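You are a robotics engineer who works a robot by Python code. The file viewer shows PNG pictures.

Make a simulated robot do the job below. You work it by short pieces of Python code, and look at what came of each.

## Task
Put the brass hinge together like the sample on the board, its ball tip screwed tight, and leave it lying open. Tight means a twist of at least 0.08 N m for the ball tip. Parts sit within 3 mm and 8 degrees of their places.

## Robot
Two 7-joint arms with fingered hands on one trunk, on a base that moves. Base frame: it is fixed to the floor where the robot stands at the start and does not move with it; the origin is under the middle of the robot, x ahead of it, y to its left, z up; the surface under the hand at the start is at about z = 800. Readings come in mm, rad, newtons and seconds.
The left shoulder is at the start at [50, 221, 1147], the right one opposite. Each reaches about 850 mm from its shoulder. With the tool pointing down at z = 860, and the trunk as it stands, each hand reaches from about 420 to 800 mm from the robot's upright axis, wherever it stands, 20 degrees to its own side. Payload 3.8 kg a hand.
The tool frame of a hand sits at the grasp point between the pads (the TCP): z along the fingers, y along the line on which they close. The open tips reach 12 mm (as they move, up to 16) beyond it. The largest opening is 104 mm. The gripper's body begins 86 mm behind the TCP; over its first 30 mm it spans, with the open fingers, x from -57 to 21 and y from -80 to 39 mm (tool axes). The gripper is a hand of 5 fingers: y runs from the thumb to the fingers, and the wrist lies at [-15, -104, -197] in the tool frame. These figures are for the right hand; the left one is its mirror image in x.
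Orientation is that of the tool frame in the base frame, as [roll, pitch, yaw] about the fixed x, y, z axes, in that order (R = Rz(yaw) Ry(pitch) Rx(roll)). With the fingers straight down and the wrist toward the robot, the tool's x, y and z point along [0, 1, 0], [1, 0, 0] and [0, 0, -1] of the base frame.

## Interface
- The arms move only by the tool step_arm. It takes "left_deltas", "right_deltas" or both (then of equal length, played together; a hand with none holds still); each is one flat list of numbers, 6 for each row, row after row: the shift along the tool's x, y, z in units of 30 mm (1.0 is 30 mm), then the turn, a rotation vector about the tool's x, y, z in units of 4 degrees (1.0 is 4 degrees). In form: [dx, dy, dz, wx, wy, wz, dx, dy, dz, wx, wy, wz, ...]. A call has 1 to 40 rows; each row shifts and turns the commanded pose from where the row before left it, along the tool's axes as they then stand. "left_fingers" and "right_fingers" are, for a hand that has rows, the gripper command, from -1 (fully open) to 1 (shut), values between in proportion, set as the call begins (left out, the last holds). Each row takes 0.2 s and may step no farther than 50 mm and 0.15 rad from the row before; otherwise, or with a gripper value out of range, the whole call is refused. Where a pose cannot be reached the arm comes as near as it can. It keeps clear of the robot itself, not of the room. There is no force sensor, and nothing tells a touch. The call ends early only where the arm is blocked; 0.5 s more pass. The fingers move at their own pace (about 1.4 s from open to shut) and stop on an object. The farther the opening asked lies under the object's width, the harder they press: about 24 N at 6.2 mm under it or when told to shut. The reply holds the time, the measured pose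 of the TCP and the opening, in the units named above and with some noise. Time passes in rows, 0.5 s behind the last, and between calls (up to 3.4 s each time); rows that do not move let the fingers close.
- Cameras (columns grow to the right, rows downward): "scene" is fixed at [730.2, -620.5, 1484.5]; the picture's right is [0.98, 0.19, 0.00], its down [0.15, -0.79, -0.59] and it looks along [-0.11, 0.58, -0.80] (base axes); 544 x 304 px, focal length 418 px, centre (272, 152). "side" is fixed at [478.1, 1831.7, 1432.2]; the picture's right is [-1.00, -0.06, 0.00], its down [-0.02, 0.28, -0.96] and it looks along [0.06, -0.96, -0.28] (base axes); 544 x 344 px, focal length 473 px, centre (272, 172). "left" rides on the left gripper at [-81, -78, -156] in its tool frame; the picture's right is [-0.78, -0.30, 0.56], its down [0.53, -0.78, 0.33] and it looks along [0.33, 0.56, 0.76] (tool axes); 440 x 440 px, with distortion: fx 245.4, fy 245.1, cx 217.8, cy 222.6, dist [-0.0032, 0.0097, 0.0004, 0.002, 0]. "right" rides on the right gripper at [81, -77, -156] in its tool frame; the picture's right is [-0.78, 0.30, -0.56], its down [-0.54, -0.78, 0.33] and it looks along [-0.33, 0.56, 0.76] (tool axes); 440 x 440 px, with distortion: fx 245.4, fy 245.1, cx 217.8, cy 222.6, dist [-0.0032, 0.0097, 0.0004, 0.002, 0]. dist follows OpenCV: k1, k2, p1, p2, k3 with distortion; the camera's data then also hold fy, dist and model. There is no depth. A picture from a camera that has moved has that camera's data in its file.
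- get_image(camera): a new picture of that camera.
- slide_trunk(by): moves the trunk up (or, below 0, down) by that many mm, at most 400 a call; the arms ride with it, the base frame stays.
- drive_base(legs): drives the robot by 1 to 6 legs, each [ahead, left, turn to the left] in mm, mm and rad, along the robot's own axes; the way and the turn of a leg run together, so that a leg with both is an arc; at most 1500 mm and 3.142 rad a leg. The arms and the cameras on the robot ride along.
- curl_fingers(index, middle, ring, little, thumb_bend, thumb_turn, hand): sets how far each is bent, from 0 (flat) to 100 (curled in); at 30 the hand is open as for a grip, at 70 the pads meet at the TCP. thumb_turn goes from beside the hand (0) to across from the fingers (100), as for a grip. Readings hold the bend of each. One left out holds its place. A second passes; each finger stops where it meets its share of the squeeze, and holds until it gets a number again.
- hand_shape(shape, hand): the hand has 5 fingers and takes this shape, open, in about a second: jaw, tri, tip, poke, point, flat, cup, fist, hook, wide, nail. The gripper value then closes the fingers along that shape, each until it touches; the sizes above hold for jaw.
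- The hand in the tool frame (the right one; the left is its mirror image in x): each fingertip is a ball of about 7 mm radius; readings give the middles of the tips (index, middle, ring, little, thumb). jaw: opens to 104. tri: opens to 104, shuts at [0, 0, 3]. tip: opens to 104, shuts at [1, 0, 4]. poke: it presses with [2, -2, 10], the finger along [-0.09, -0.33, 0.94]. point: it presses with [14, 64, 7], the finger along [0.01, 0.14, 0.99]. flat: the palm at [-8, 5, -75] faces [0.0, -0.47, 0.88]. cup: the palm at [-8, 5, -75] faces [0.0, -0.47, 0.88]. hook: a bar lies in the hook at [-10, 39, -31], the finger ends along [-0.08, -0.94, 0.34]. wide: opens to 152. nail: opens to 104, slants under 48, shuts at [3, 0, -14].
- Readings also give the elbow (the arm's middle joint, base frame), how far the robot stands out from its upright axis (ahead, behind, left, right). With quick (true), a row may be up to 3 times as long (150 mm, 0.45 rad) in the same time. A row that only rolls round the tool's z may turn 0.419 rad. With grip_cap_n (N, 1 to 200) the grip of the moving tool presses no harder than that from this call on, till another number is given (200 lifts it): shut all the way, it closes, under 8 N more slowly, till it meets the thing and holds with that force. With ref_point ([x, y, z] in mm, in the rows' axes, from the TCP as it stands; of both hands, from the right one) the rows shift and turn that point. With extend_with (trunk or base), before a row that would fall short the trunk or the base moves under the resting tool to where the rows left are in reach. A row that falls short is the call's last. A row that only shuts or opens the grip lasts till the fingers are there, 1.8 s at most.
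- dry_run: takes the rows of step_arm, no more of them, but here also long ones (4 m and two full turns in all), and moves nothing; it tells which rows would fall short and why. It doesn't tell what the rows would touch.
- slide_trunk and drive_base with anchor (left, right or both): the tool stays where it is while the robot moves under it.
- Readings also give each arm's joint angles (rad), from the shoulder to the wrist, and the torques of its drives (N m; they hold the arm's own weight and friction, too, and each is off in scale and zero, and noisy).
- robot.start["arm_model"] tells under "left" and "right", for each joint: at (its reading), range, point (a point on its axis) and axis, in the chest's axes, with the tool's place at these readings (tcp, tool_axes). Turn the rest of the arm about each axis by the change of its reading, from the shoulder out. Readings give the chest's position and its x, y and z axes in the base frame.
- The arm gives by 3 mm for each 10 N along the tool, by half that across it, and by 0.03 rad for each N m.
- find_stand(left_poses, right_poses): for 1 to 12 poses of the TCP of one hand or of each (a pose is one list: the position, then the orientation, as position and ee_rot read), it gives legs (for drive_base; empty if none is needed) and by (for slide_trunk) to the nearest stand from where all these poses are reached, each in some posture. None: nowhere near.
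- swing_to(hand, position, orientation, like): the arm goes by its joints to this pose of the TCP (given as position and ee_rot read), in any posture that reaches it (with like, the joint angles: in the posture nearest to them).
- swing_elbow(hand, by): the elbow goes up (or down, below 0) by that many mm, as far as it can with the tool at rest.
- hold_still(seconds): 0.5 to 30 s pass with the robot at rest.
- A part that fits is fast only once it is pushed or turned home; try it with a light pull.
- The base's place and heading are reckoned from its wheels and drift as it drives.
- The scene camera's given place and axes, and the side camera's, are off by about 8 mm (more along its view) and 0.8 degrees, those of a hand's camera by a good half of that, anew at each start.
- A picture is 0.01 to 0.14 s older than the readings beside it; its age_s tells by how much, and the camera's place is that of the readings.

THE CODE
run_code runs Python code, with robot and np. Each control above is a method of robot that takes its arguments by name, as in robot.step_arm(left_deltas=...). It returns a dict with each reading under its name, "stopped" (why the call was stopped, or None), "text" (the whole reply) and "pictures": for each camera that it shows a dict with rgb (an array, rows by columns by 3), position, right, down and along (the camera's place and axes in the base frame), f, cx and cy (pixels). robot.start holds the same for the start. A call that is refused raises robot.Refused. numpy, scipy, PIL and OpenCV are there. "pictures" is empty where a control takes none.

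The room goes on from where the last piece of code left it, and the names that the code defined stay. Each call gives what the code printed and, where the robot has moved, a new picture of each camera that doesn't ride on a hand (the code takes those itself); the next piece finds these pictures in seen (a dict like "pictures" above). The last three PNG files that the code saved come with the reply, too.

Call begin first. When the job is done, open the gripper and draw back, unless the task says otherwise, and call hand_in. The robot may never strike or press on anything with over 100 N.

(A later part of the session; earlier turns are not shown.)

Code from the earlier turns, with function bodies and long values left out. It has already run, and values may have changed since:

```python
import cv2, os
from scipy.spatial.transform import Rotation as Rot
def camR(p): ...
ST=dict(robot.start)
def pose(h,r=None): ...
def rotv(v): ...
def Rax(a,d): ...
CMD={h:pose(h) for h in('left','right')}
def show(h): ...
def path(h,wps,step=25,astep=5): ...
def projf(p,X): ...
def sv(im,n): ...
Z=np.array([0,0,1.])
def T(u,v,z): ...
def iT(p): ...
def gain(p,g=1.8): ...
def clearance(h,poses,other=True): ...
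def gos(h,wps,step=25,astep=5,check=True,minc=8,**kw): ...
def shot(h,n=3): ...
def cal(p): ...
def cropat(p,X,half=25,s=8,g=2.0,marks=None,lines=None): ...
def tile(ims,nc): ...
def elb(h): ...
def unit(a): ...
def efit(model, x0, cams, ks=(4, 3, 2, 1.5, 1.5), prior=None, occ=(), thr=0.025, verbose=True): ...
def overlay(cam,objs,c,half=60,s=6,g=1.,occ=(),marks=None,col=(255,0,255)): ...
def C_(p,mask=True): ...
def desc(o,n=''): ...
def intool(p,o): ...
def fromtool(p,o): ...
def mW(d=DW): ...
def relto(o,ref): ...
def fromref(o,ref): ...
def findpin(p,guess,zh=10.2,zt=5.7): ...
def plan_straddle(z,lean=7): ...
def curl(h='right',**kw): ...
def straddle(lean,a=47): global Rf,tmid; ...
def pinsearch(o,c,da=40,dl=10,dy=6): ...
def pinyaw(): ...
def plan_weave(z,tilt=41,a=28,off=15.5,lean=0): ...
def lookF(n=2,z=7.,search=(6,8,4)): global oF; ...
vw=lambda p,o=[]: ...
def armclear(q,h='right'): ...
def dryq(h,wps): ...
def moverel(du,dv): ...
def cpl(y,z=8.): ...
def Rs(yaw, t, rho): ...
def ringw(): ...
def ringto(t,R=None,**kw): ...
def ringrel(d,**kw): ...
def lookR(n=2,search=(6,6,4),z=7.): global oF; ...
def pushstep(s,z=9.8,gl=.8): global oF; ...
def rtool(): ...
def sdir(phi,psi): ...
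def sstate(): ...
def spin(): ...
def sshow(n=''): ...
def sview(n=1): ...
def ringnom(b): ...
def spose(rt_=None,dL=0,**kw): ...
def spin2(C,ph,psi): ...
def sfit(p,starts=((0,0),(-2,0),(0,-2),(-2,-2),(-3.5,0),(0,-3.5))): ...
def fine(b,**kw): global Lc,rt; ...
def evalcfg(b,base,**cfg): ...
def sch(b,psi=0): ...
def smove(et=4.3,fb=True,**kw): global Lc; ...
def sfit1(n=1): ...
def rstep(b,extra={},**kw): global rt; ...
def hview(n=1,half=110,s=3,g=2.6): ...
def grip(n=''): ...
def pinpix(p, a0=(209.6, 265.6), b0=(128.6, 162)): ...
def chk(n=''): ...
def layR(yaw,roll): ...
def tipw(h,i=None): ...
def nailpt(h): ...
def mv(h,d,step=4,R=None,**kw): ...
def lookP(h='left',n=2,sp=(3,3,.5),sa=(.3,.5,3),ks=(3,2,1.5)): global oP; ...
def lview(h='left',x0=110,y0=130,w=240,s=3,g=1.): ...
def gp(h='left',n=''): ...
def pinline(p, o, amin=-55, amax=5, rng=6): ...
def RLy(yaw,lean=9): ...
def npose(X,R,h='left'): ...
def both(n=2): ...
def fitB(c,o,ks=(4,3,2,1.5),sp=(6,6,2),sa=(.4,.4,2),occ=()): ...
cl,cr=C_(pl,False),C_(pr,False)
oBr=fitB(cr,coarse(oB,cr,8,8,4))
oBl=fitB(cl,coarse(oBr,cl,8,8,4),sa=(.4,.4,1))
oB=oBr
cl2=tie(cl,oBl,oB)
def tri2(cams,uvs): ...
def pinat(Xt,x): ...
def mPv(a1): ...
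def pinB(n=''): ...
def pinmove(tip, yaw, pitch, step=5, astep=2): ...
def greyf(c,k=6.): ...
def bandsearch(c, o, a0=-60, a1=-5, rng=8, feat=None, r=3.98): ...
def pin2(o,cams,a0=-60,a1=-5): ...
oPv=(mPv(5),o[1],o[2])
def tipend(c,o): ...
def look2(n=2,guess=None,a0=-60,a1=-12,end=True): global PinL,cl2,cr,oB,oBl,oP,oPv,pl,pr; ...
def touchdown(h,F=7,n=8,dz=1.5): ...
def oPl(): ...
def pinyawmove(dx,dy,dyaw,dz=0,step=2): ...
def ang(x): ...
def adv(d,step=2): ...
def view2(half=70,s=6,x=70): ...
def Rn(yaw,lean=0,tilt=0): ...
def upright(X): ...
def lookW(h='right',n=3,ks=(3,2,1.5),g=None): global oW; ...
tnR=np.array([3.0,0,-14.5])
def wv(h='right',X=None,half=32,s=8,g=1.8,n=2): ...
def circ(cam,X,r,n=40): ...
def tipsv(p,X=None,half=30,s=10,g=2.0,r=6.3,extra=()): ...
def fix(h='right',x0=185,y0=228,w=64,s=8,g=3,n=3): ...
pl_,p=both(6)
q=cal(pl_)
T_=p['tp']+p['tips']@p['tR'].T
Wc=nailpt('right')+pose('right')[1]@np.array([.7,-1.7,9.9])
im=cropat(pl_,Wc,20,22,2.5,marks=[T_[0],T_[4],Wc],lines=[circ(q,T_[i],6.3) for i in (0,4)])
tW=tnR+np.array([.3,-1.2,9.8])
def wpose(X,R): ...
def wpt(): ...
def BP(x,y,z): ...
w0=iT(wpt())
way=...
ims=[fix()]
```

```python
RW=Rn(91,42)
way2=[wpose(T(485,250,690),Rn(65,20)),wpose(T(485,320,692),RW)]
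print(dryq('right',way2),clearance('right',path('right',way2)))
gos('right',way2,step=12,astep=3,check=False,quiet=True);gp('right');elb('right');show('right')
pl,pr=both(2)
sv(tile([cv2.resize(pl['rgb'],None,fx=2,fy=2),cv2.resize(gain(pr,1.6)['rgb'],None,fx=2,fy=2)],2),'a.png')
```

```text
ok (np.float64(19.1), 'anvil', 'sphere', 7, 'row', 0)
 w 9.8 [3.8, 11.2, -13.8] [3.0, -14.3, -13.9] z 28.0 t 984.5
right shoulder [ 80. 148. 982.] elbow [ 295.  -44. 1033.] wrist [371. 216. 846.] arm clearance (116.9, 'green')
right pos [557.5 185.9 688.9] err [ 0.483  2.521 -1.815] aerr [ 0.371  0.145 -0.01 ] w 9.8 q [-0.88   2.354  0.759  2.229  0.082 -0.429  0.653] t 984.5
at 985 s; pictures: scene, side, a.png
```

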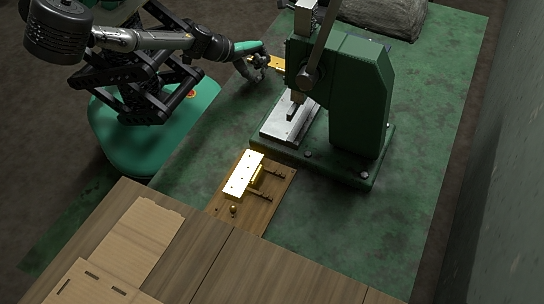

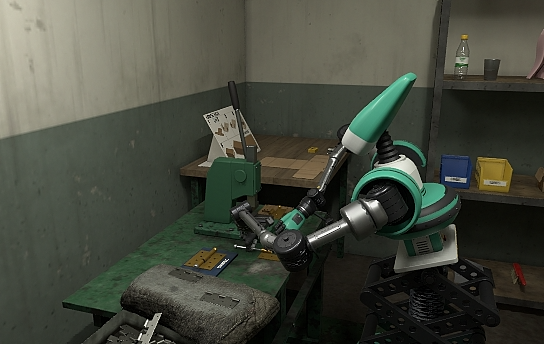

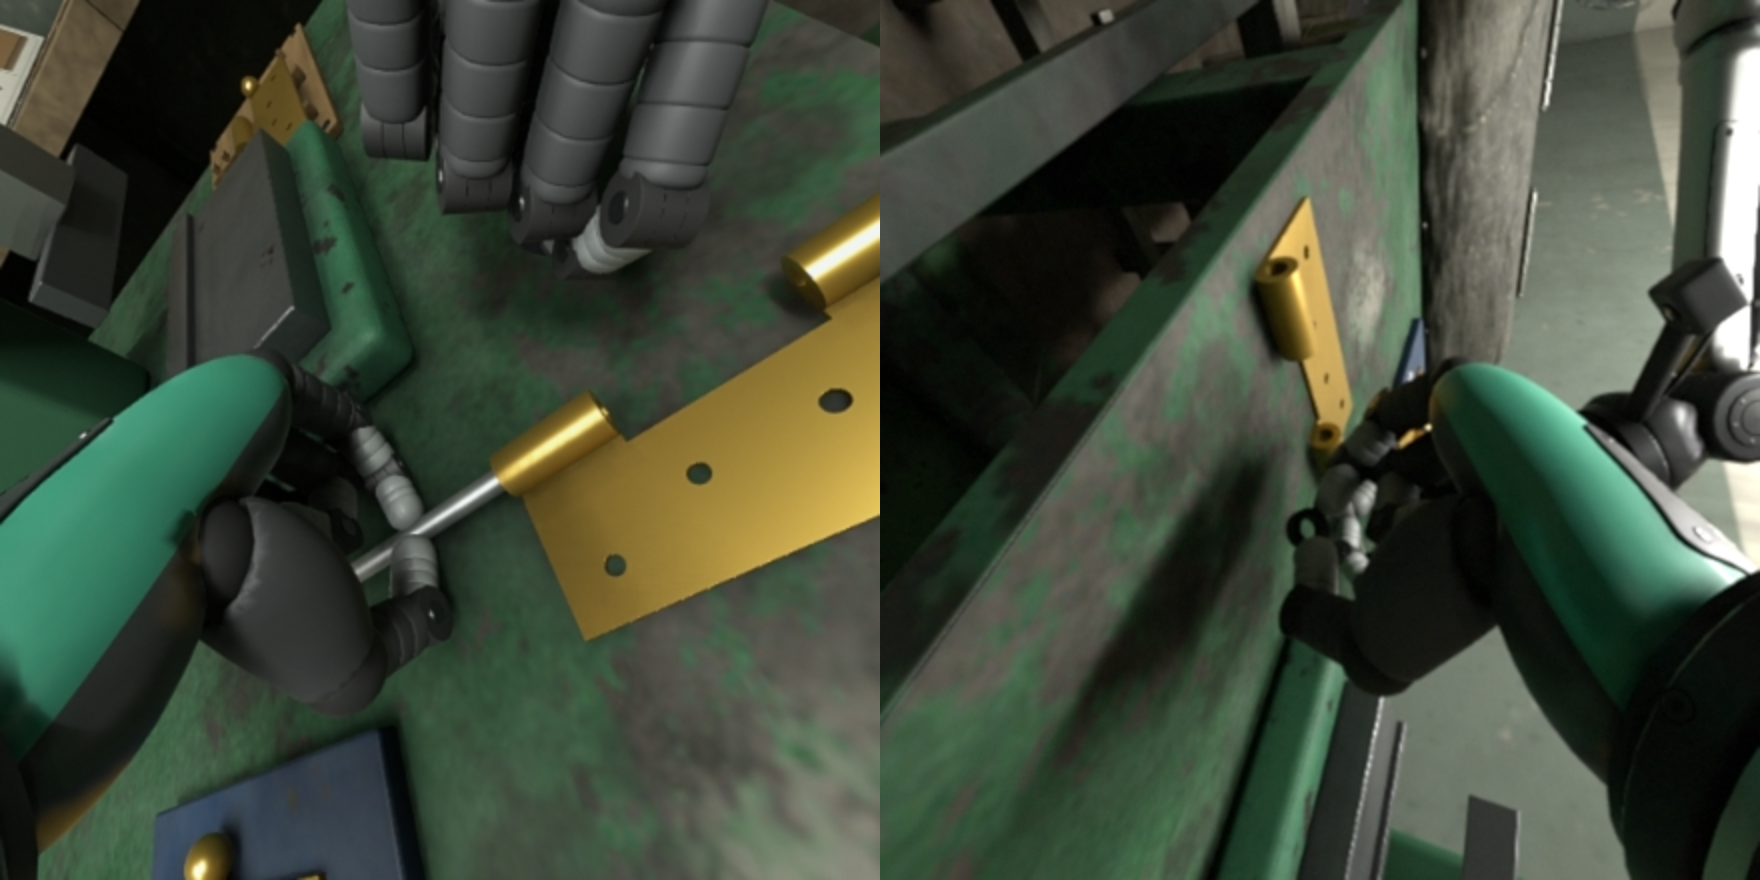

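```python
WinT=(mW(),tW.copy(),np.array([[0,0,1.],[0,1,0],[-1,0,0]]))  # washer x axis along -tool z
print(np.linalg.det(WinT[2]))
def lookWB(n=3,g=1.8,fitw=True,sa=(8,8,8),spw=(1,.4,1),ks=(3,2,1.5,1.2)):
    global oBr,WinT,pr,cr,oWr
    pr=shot('right',n);cr=C_(pr,True)
    w=fromtool(pr,WinT)
    oBr=fitB(cr,oBr,ks=(4,3,2,1.5),sp=(3,3,1.5),sa=(.5,.5,1),occ=[w])
    if fitw:
        c2=C_(pr,False);Rt_=pr['tR']
        def f(y,_): return [(mW(),w[1]+Rt_@y[:3],rotv(Rt_@np.radians(y[3:]))@w[2])]
        sg=np.array(list(spw)+[3,sa[1],3.])
        y=efit(f,np.zeros(6),[c2],ks=ks,prior=lambda y:y/sg,verbose=False);w=f(y,0)[0];WinT=intool(pr,w)
    oWr=w;r=relto(w,oBr);a=r[2][:,0]*np.sign(-r[2][0,0]+r[2][2,0]*1.0)
    desc(oBr,'  B');print('  washer in B',r[1].round(1),'axis',a.round(2),'tilt from flat %.1f'%np.degrees(np.arctan2(-a[0],a[2])),'in tool',WinT[1].round(1),WinT[2][:,0].round(2),'w',ST['right_width'])
    return r
oBr=oB
r=lookWB()
sv(tile([overlay(cr,[oBr,oWr],BP(-10,0,0),80,6,1.6),overlay(cr,[oWr],oWr[1],22,16,3),],2),'a.png')
sv(tile([cropat(pr,BP(27,0,0),22,16,1.8),cropat(pr,oWr[1],22,16,4)],2),'b.png')
```

```text
1.0
  B p [468.81 379.8  676.96] yaw 1.10 pitch 0.06 roll 0.56
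  washer in B [ 14.6 -59.   12.6] axis [-0.75  0.01  0.66] tilt from flat 48.4 in tool [ 4.  -1.2 -4.4] [ 0.12  0.   -0.99] w 9.9
at 985 s; pictures: scene, side, a.png, b.png
```

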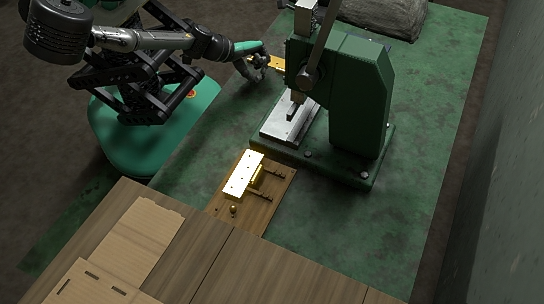

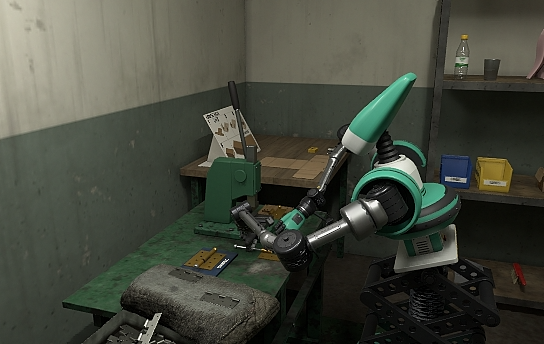

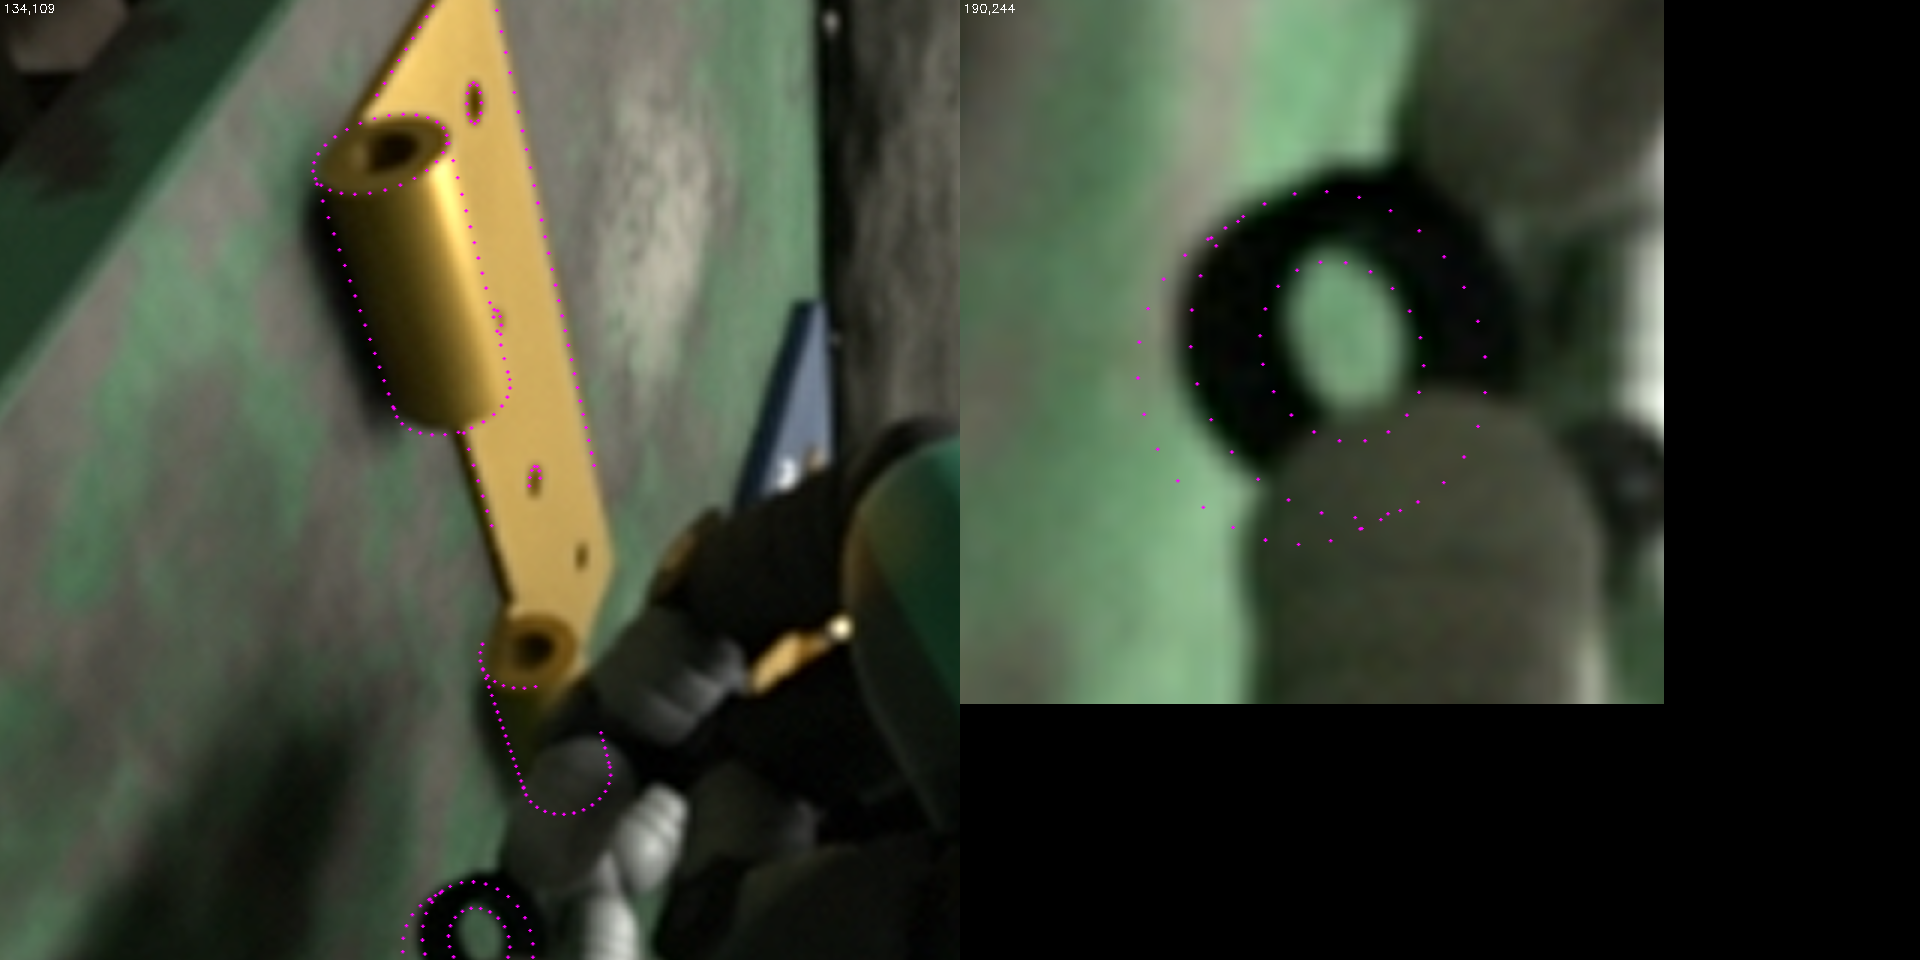

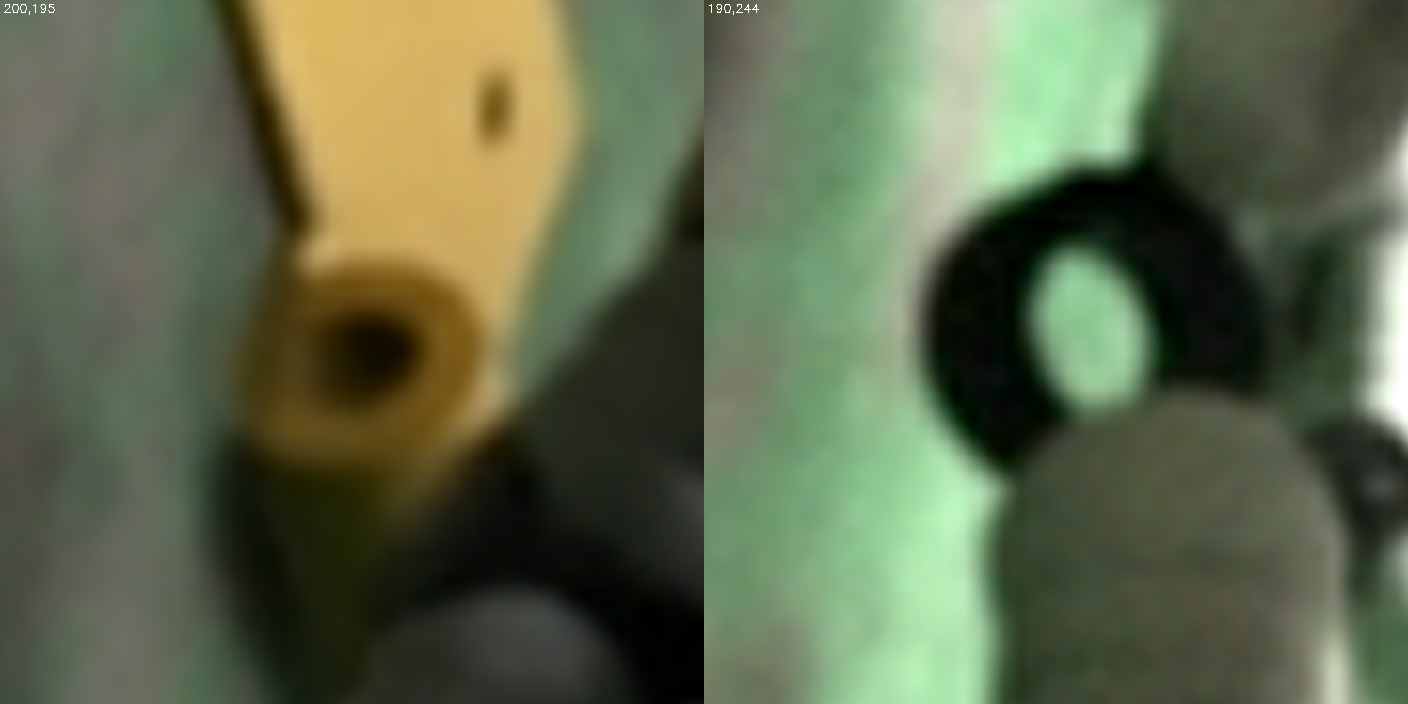

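```python
from scipy.optimize import least_squares, minimize
TH=np.linspace(0,2*np.pi,48,endpoint=False)
def ringp(o,a,r): return o[1]+(np.stack([np.full_like(TH,a),r*np.cos(TH),r*np.sin(TH)],1))@o[2].T
def wsil(q,o,x0,y0,n,te=2.0,ri=4.15,S=6,R=7.9,t=6.0):
    tf=lambda P:np.round((((projf(q,P)-[x0,y0])+.5)*S-.5)*16).astype(np.int32)
    im=np.zeros((n*S,n*S),np.uint8)
    cv2.fillConvexPoly(im,cv2.convexHull(np.vstack([tf(ringp(o,t/2,R)),tf(ringp(o,-t/2,R))])),255,cv2.LINE_8,4)
    h=None
    for a in(te/2,-te/2):
        m=np.zeros_like(im);cv2.fillConvexPoly(m,tf(ringp(o,a,ri)),255,cv2.LINE_8,4);h=m if h is None else h&m
    im&=~h
    return cv2.GaussianBlur(cv2.resize(im.astype(np.float32)/255,(n,n),interpolation=cv2.INTER_AREA),(0,0),0.8)
def wlines(o,te=2.0): 
    cl=lambda P:np.vstack([P,P[:1]])
    return [(cl(ringp(o,3,7.9)),(255,0,255)),(cl(ringp(o,-3,7.9)),(255,0,255)),(cl(ringp(o,0,4.15)),(0,255,255))]
def fitWs(p,W,free=(0,1,2,3),te=2.0,sg=(1.5,.4,1.5,25,.5),lo=None,verbose=True):
    q=cal(p);n=40;w=fromtool(p,W);x0,y0=np.round(projf(q,w[1])[0]).astype(int)-n//2
    I=p['rgb'][y0:y0+n,x0:x0+n].astype(np.float32).max(2)
    T_=p['tp']+p['tips']@p['tR'].T;M=np.ones((n,n),np.float32)
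    yy,xx=np.mgrid[:n,:n]
    for i,back in((0,np.array([0,9,-12.])),(4,np.array([0,-14,-10.]))):
        for s in(0,.5,1):
            X=T_[i]+p['tR']@back*s;uv=projf(q,X)[0]-[x0,y0];r=8.0*q['f']/np.linalg.norm(X-q['position'])
            M[(xx-uv[0])**2+(yy-uv[1])**2<r*r]=0
    def mk(y): return (W[0],W[1]+y[:3],Rax([0,1,0],y[3])@W[2] if abs(y[3])>0 else W[2])
    s0=wsil(q,w,x0,y0,n,te);dark=np.percentile(I[(s0>.8)&(M>0)],30)
    bgm=(I>dark*2.2+8).astype(np.float32);bgm=cv2.erode(bgm,np.ones((3,3)))*M
    bg=cv2.GaussianBlur(I*bgm,(0,0),2.5)/(cv2.GaussianBlur(bgm,(0,0),2.5)+1e-6);bg=np.maximum(bg,dark+12)
    D=np.clip((bg-I)/(bg-dark),0,1)
    fr=list(free)
    def res(z):
        y=np.zeros(5);y[fr]=z;s=wsil(q,fromtool(p,mk(y)),x0,y0,n,te+y[4]);d=(s-D)*M
        d=np.where(d<0,d*.6,d)
        return np.r_[d.ravel()*2,(y/np.array(sg))[fr]]
    best=None
    for a0 in(0,-20,20):
        z=np.zeros(5);z[3]=a0;z=z[fr]
        st=np.array([.25,.25,.25,3,.3])[fr]
        for it in range(10):
            r0=res(z);J=np.stack([(res(z+np.eye(len(fr))[k]*st[k])-res(z-np.eye(len(fr))[k]*st[k]))/(2*st[k]) for k in range(len(fr))],1)
            wt=1/(1+(r0/.8)**2);wt[-len(fr):]=1
            z=z-np.linalg.solve(J.T@(J*wt[:,None]),J.T@(r0*wt))
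        cst=np.log1p((res(z)/.8)**2).sum()
        if best is None or cst<best[0]: best=(cst,z)
    y=np.zeros(5);y[fr]=best[1];W2=mk(y)
    if verbose: print('  wfit',y.round(2),'cost %.1f'%best[0],'in tool',W2[1].round(1),W2[2][:,0].round(2))
    return W2
W0=(mW(),tW.copy(),np.array([[0,0,1.],[0,1,0],[-1,0,0]]))
W1=fitWs(pr,W0,free=(0,1,2,3,4),sg=(2,.5,2,25,3))
W1=fitWs(pr,W1,free=(0,1,2,3,4),sg=(2,.5,2,25,3))
w=fromtool(pr,W1);sv(cropat(pr,w[1],22,16,3,lines=wlines(w)),'a.png')
for lean in (50,55,60):
    w2=[wpose(T(485,330,695),Rn(91,lean)),wpose(BP(17,0,18),Rn(91,lean)),wpose(BP(23,0,-1),Rn(91,lean))]
    print(lean,dryq('right',w2),clearance('right',w2))
```

```text
wfit [ 1.18  0.5  -3.69 -2.53  0.31] cost 77.3 in tool [ 4.5 -0.7 -8.4] [ 0.04  0.   -1.  ]
  wfit [-0.04  0.09  0.05 -1.33  0.32] cost 91.0 in tool [ 4.4 -0.6 -8.3] [ 0.07  0.   -1.  ]
50 ok (np.float64(17.7), 'green', 'sphere', 9, 'row', 2)
55 ok (np.float64(14.0), 'green', 'sphere', 9, 'row', 2)
60 ok (np.float64(10.1), 'green', 'sphere', 9, 'row', 2)
at 985 s; pictures: scene, side, a.png
```

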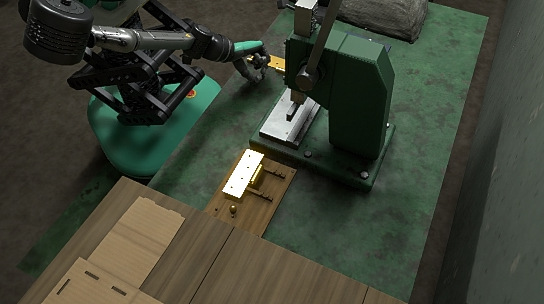

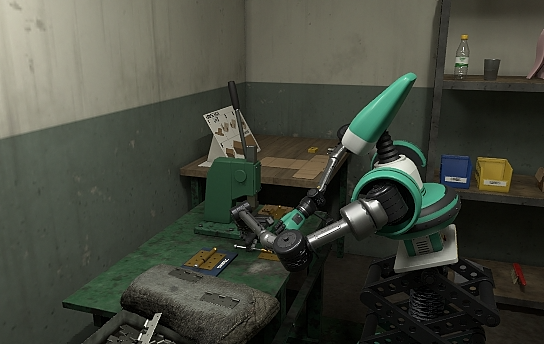

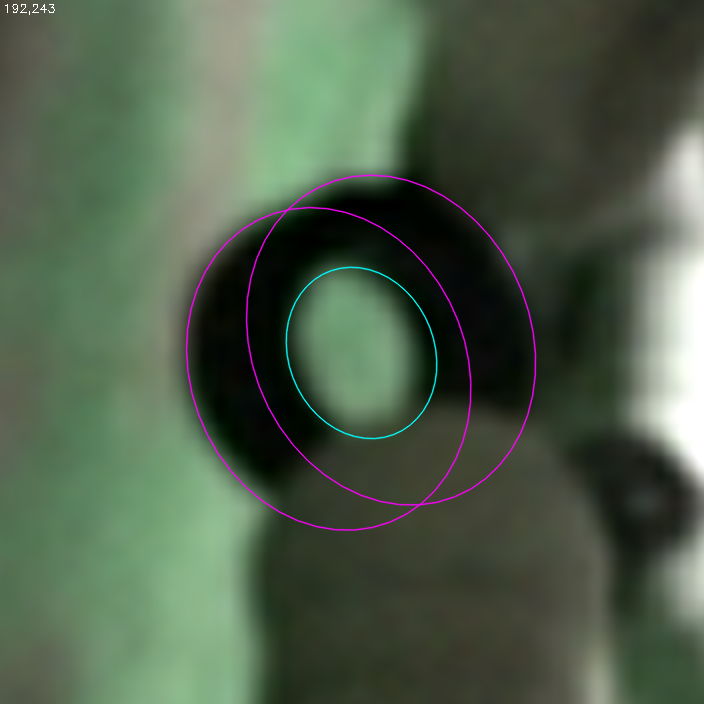

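```python
WinT=W1;tW=WinT[1].copy();RW=Rn(91,55)
def lookWB(n=3,fitw=True,sg=(.7,.3,.7,15,.01)):
    global oBr,WinT,pr,cr,oWr,rW
    pr=shot('right',n);cr=C_(pr,True)
    w=fromtool(pr,WinT)
    oBr=fitB(cr,oBr,ks=(4,3,2,1.5),sp=(3,3,1.5),sa=(.5,.5,1),occ=[w])
    if fitw: WinT=fitWs(pr,WinT,free=(0,1,2,3),te=2.5,sg=sg);w=fromtool(pr,WinT)
    oWr=w;r=relto(w,oBr);a=r[2][:,0];rW=r
    desc(oBr,'  B');print('  washer in B',r[1].round(1),'tilt from flat %.1f'%np.degrees(np.arctan2(-a[0],a[2])),'side %.1f'%np.degrees(np.arcsin(a[1])),'w',ST['right_width'])
    return r
def BPr(x,y,z): return oBr[1]+oBr[2]@np.array([x,y,z],float)
way=[wpose(T(482,330,696),RW),wpose(BPr(13,0,17),RW)]
gos('right',way,step=8,astep=3,check=False,quiet=True);gp('right');elb('right');show('right')
r=lookWB(fitw=False)
pl=shot('left',2)
sv(tile([cv2.resize(pl['rgb'],None,fx=2,fy=2),cv2.resize(gain(pr,1.6)['rgb'],None,fx=2,fy=2)],2),'a.png')
sv(tile([overlay(cr,[oBr],BP(0,0,0),70,6,2),cropat(pr,oWr[1],30,14,3,lines=wlines(oWr))],2),'b.png')
```

```text
w 9.9 [3.8, 11.2, -13.8] [1.8, -13.6, -14.8] z 26.2 t 988.3
right shoulder [ 81. 148. 983.] elbow [333.  -0. 999.] wrist [340. 274. 817.] arm clearance (94.7, 'green')
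right pos [572.7 242.4 690. ] err [-0.247  1.835 -2.831] aerr [-0.002  0.35   0.151] w 9.9 q [-1.077  2.534  0.871  2.21  -0.171 -0.764  0.73 ] t 988.3
  B p [469.16 379.55 677.09] yaw 1.02 pitch 0.01 roll 0.27
  washer in B [12.5  2.  14.6] tilt from flat 58.5 side 0.1 w 9.9
at 989 s; pictures: scene, side, a.png, b.png
```

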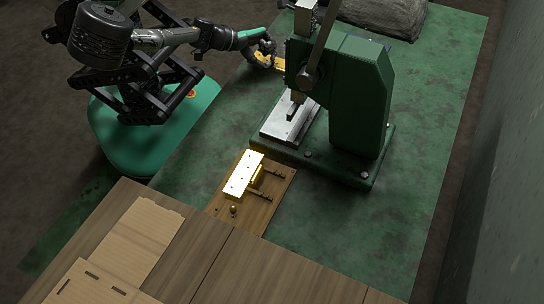

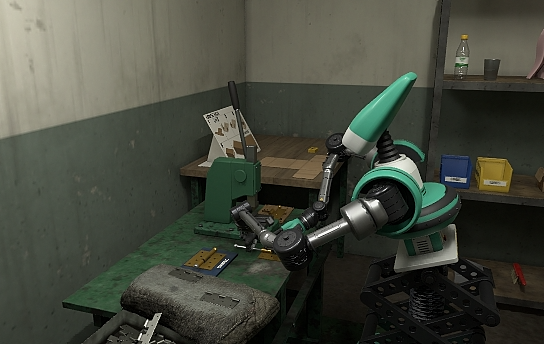

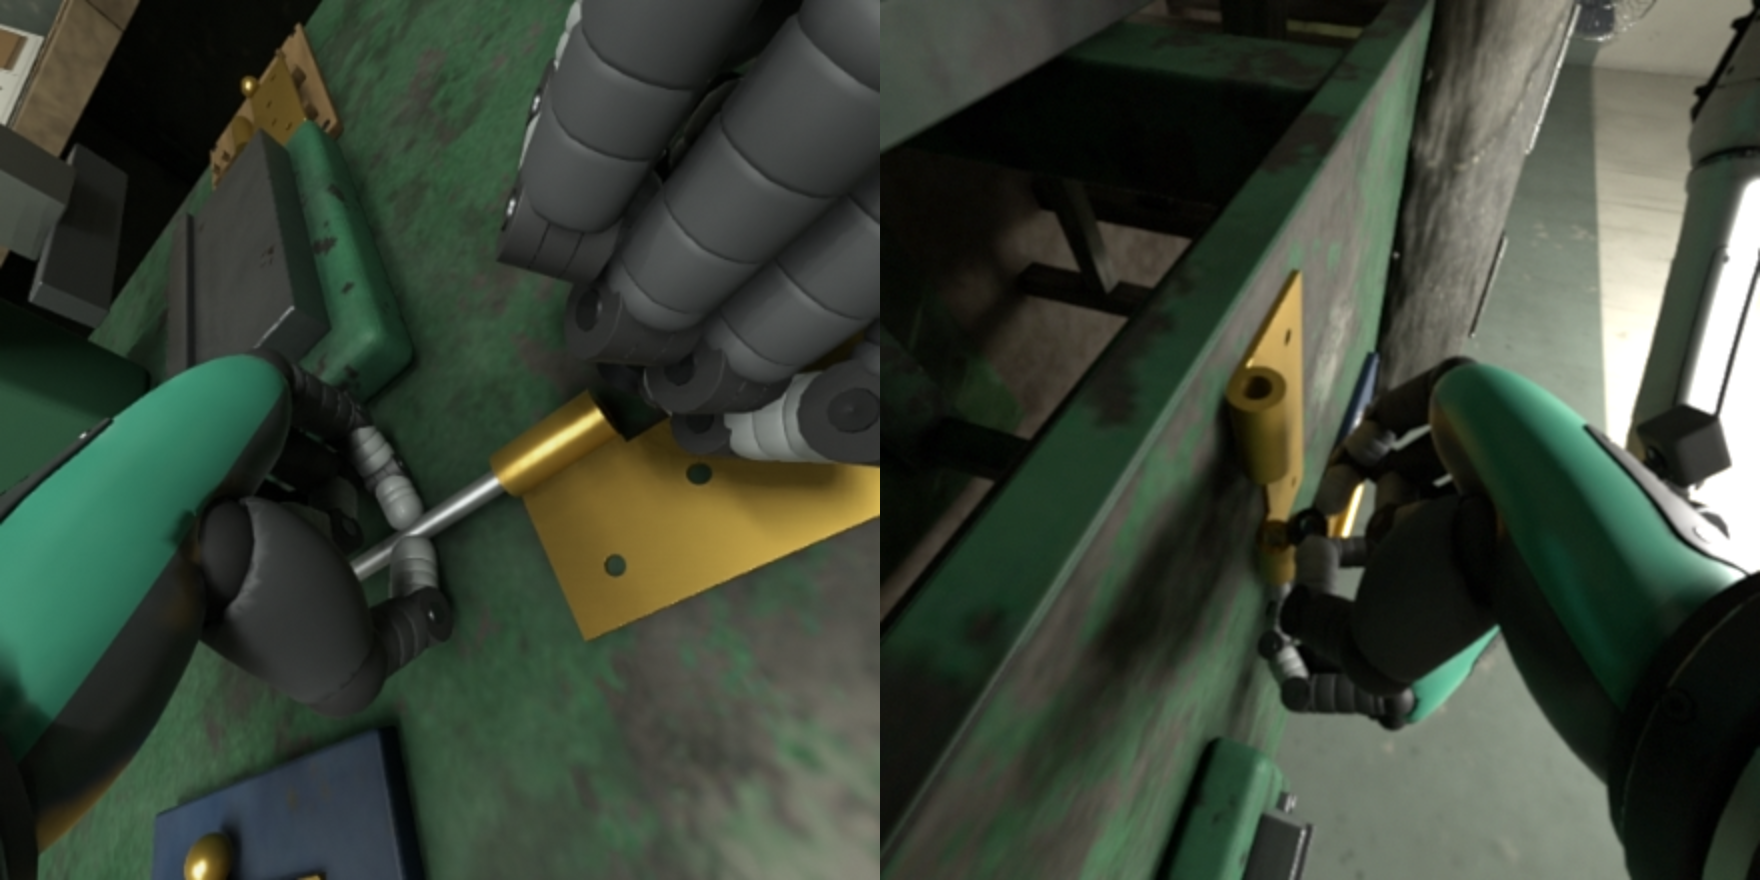

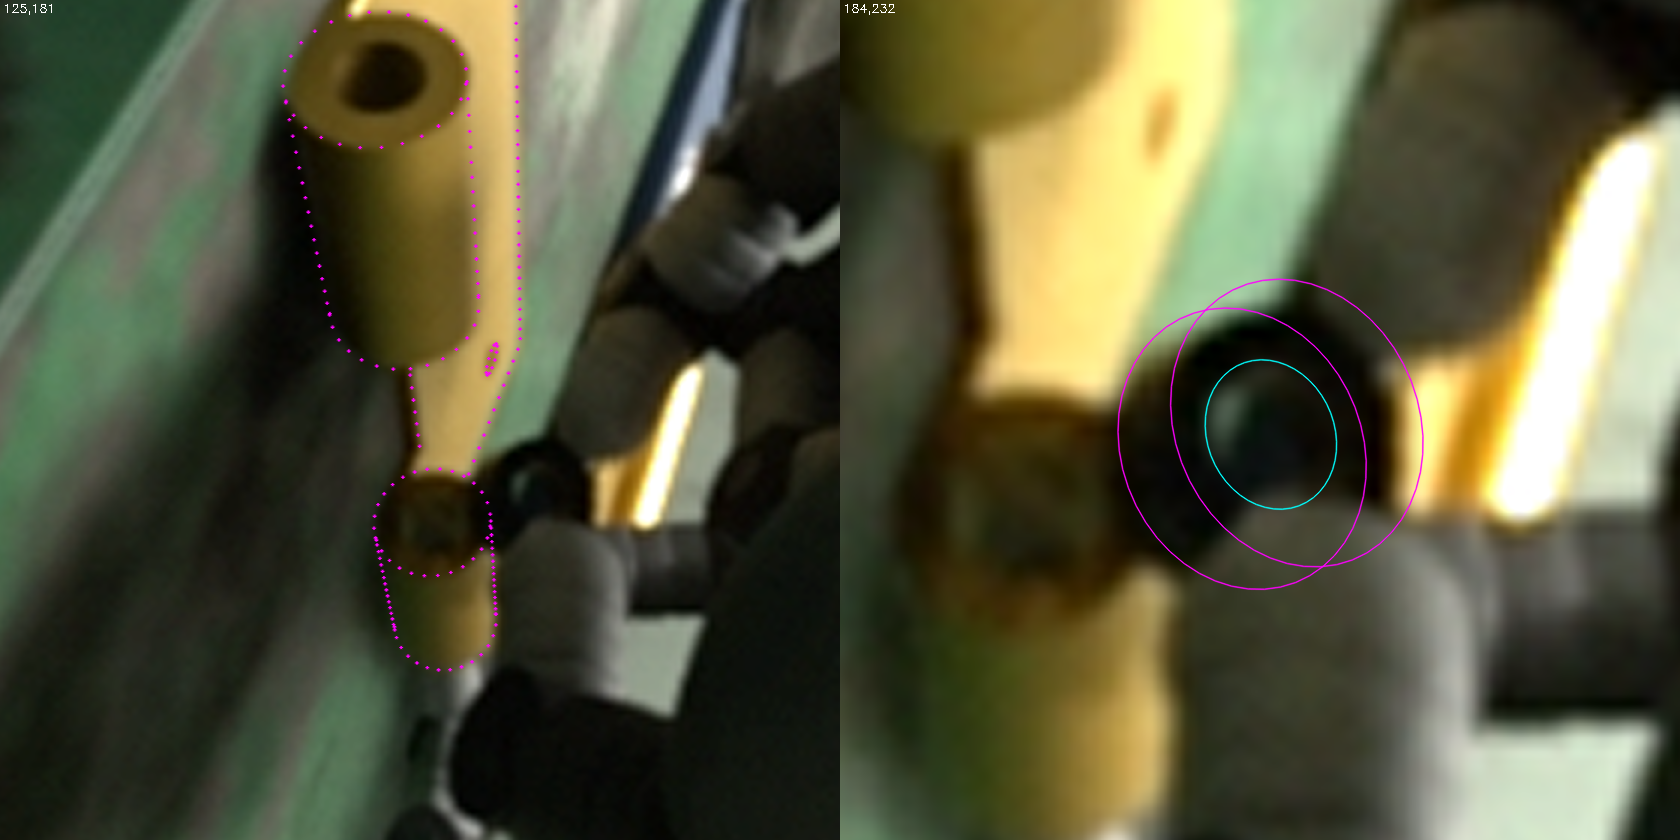

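```python
def lookL(n=3):
    global pl,cl,oBl,cl2
    pl=shot('left',n);cl=C_(pl,False)
    return pl
pl=lookL(4)
T_=pr['tp']+pr['tips']@pr['tR'].T
oBl2=fitB(cl,oBl,ks=(3,2,1.5),sp=(2,2,1),sa=(.3,.3,.7),occ=[oPv]);desc(oBl,'old');desc(oBl2,'new')
def Lv(p,r,half=30,s=14,g=2.5,x=20):
    w=fromref(r,oBl);ring=lambda a:np.vstack([ringp(oBl,a,7.95),ringp(oBl,a,7.95)[:1]])
    return cropat(p,oBl[1]+oBl[2][:,0]*x,half,s,g,lines=wlines(w)[:2]+[(ring(26.75),(255,255,0))])
sv(tile([Lv(pl,rW),cropat(pl,oBl[1]+oBl[2][:,0]*20,30,14,4)],2),'a.png')
```

```text
old p [468.74 380.52 676.77] yaw 0.82 pitch 0.02 roll 0.38
new p [468.89 380.48 676.6 ] yaw 0.86 pitch -0.06 roll 0.31
at 990 s; pictures: scene, side, a.png
```

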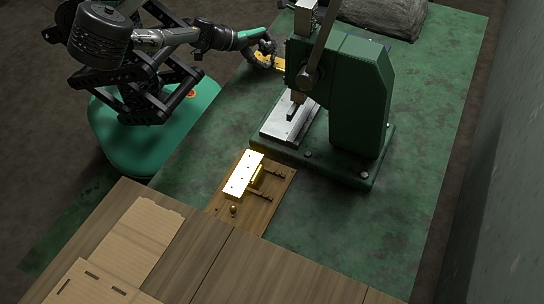

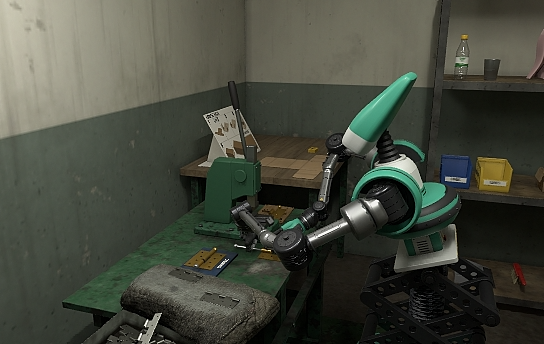

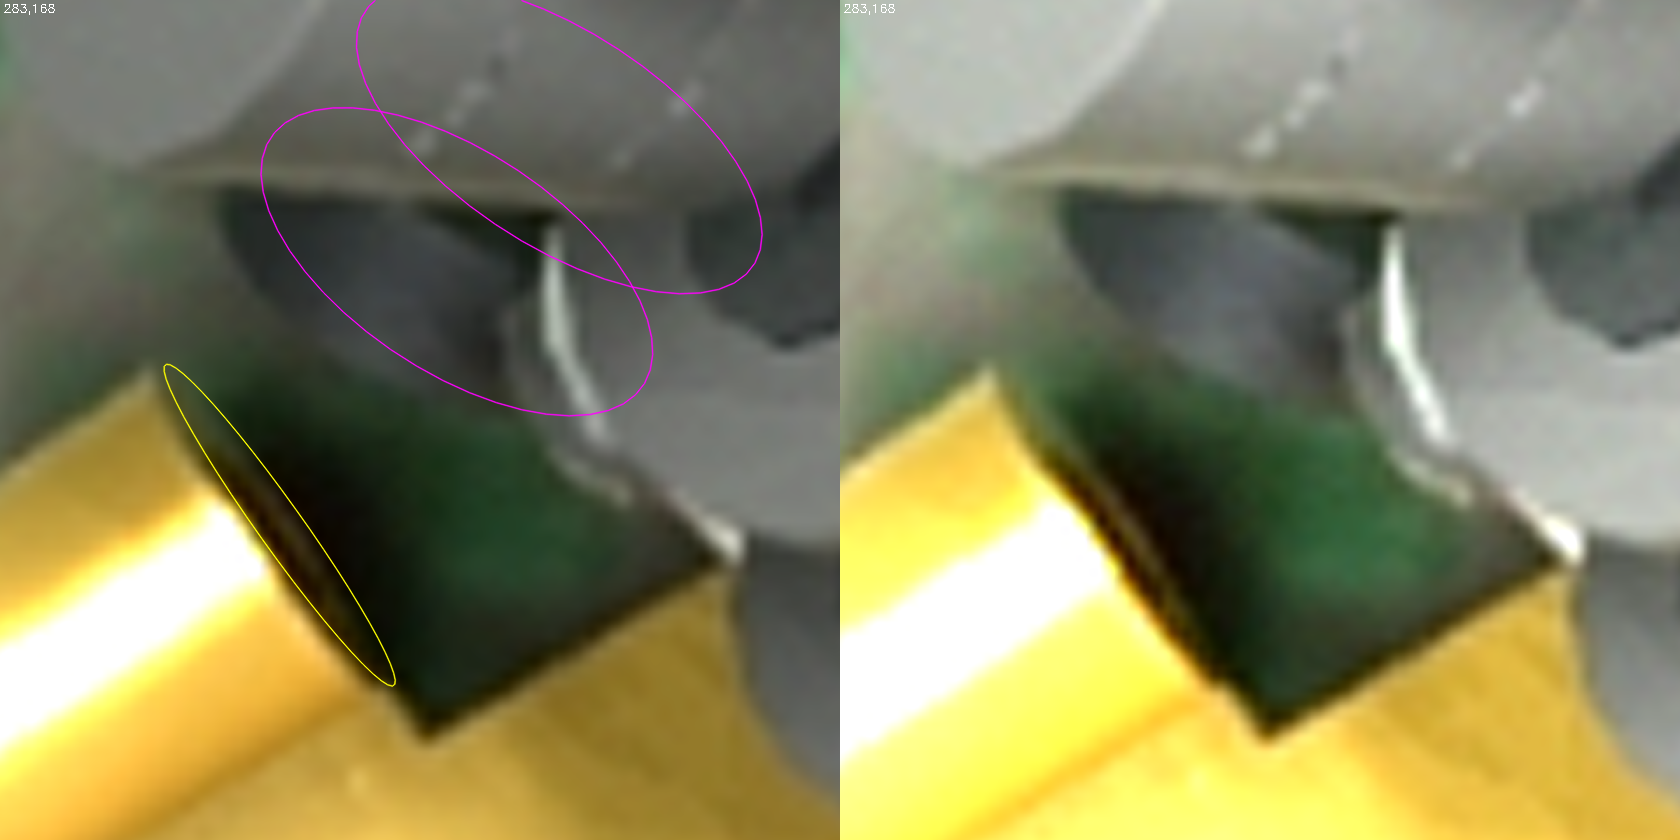

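```python
rayT=unit(WinT[1]-np.array([81,-77,-156.]))
WinT=(WinT[0],WinT[1]+rayT*1.8,WinT[2]);tW=WinT[1].copy();print(tW)
def wB(): return (wpt()-oBr[1])@oBr[2]
def wto(x,y,z,step=2,gainf=1.0):
    d=(np.array([x,y,z])-wB())*gainf;mv('right',oBr[2]@d,step=step);print('  washer (readings)',wB().round(1),'err',iT(pose('right')[0]-CMD['right'][0]).round(1),'w',ST['right_width'])
def look3(fitw=False,x=22):
    global pl
    r=lookWB(fitw=fitw);pl=shot('left',3)
    sv(tile([Lv(pl,r,x=x),cropat(pr,oWr[1],30,14,2.5,lines=wlines(oWr)+[(np.vstack([ringp(oBr,26.75,7.95),ringp(oBr,26.75,7.95)[:1]]),(255,255,0))])],2),'a.png')
    sv(tile([cropat(pl,oBl[1]+oBl[2][:,0]*x,30,14,3),cropat(pr,oWr[1],30,14,4)],2),'b.png')
print(wB())
wto(16,.5,8);wto(17,.3,4)
look3()
```

```text
[ 3.688  0.138 -6.889]
[14.072  2.751 14.274]
  washer (readings) [14.3  0.8  9.9] err [-1.9  2.1 -0.5] w 9.9
  washer (readings) [16.2 -0.2  3.5] err [-2.7  1.7 -1.1] w 9.9
  B p [469.01 380.42 676.47] yaw 1.07 pitch 0.22 roll 0.26
  washer in B [16.4 -1.2  4.2] tilt from flat 58.3 side 0.1 w 9.9
at 993 s; pictures: scene, side, a.png, b.png
```

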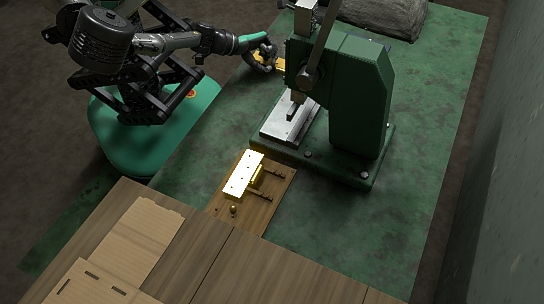

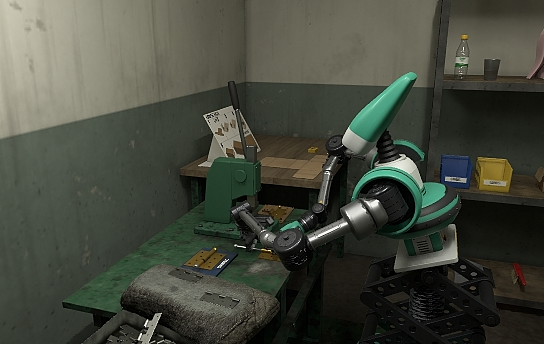

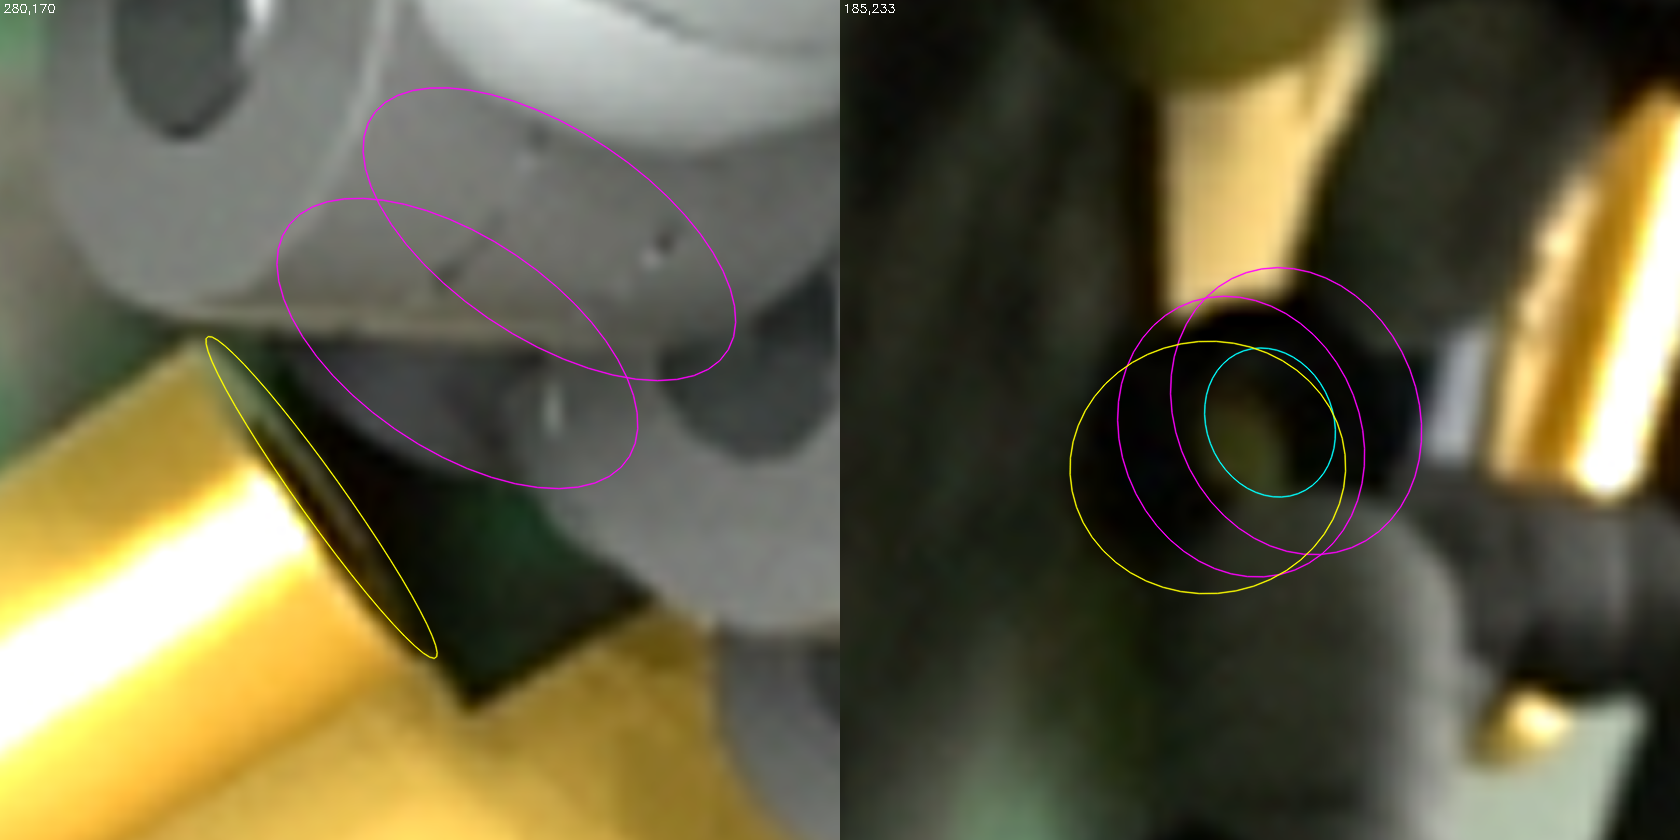

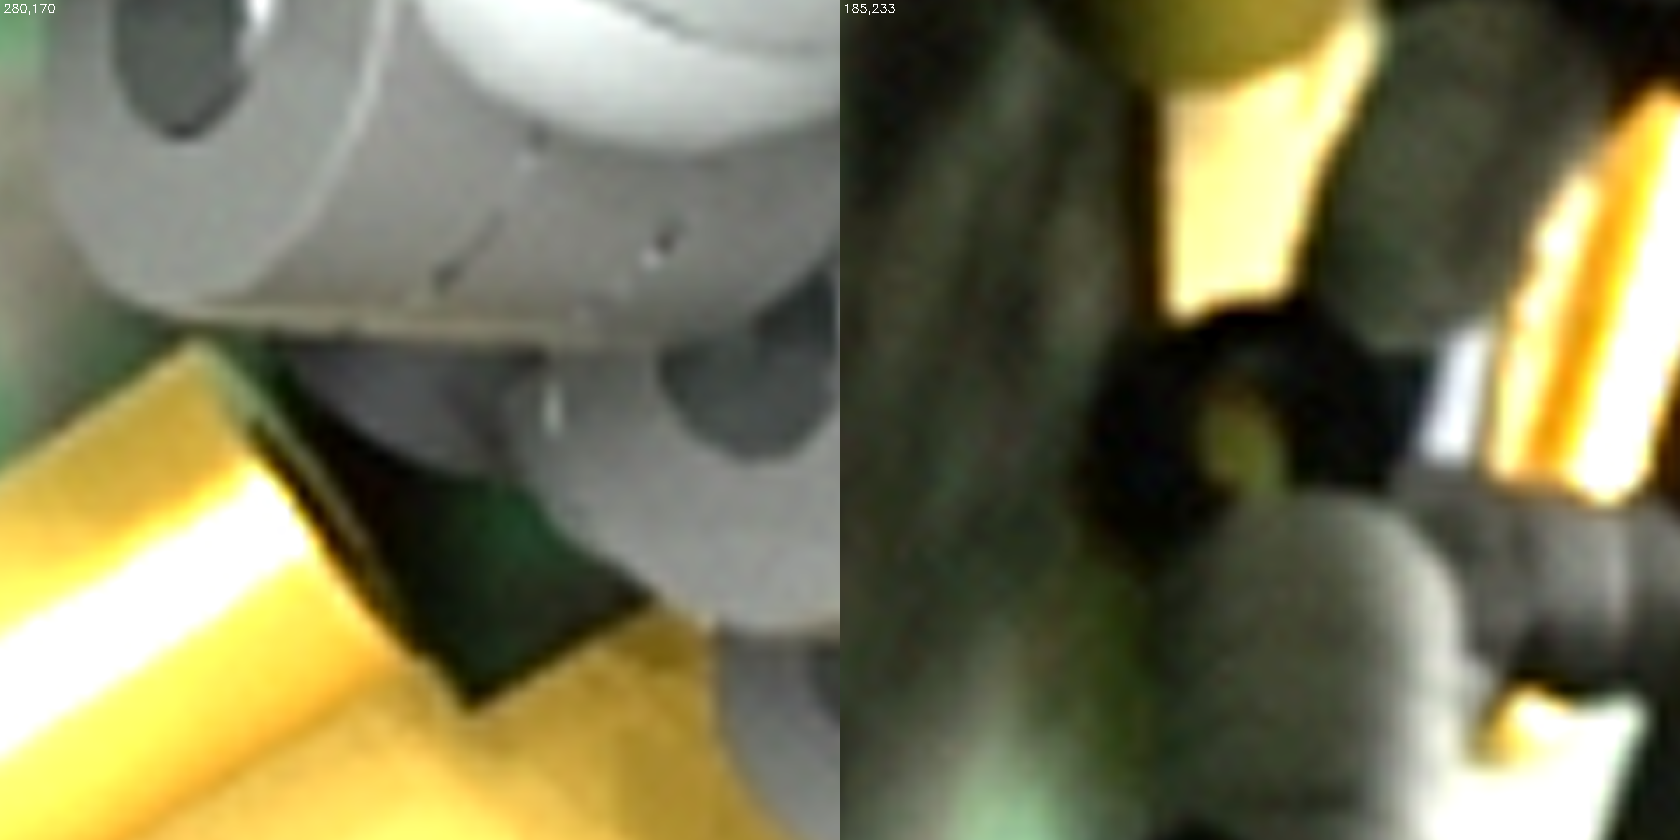

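```python
MT={}
for h in('right','left'):
    P=[];Rs=[];tp=[]
    for k in range(10):
        r=robot.get_image(camera=h);p=r['pictures'][h]
        if k==0: print([k for k in r.keys()][:30])
        if h+'_position' in r:
            a,b=pose(h,r)
        else:
            a,b=pose(h,robot.hold_still(seconds=.5))
        P.append(b.T@(p['position']-a));Rs.append(Rot.from_matrix(b.T@camR(p)).as_rotvec());tp.append(p['position'])
    print(h,np.mean(P,0).round(2),np.std(P,0).round(2),np.degrees(np.std(Rs,0)).round(3),np.std(tp,0).round(2))
    MT[h]=(np.mean(P,0),Rot.from_rotvec(np.mean(Rs,0)).as_matrix())
```

```text
['stopped', 'text', 'taken', 'pictures']
right [  81.02  -75.96 -155.21] [0. 0. 0.] [0.002 0.003 0.001] [0. 0. 0.]
['stopped', 'text', 'taken', 'pictures']
left [ -80.89  -77.31 -154.43] [0.05 0.03 0.03] [0.004 0.002 0.009] [0.   0.04 0.04]
at 1003 s; pictures: scene, side
```

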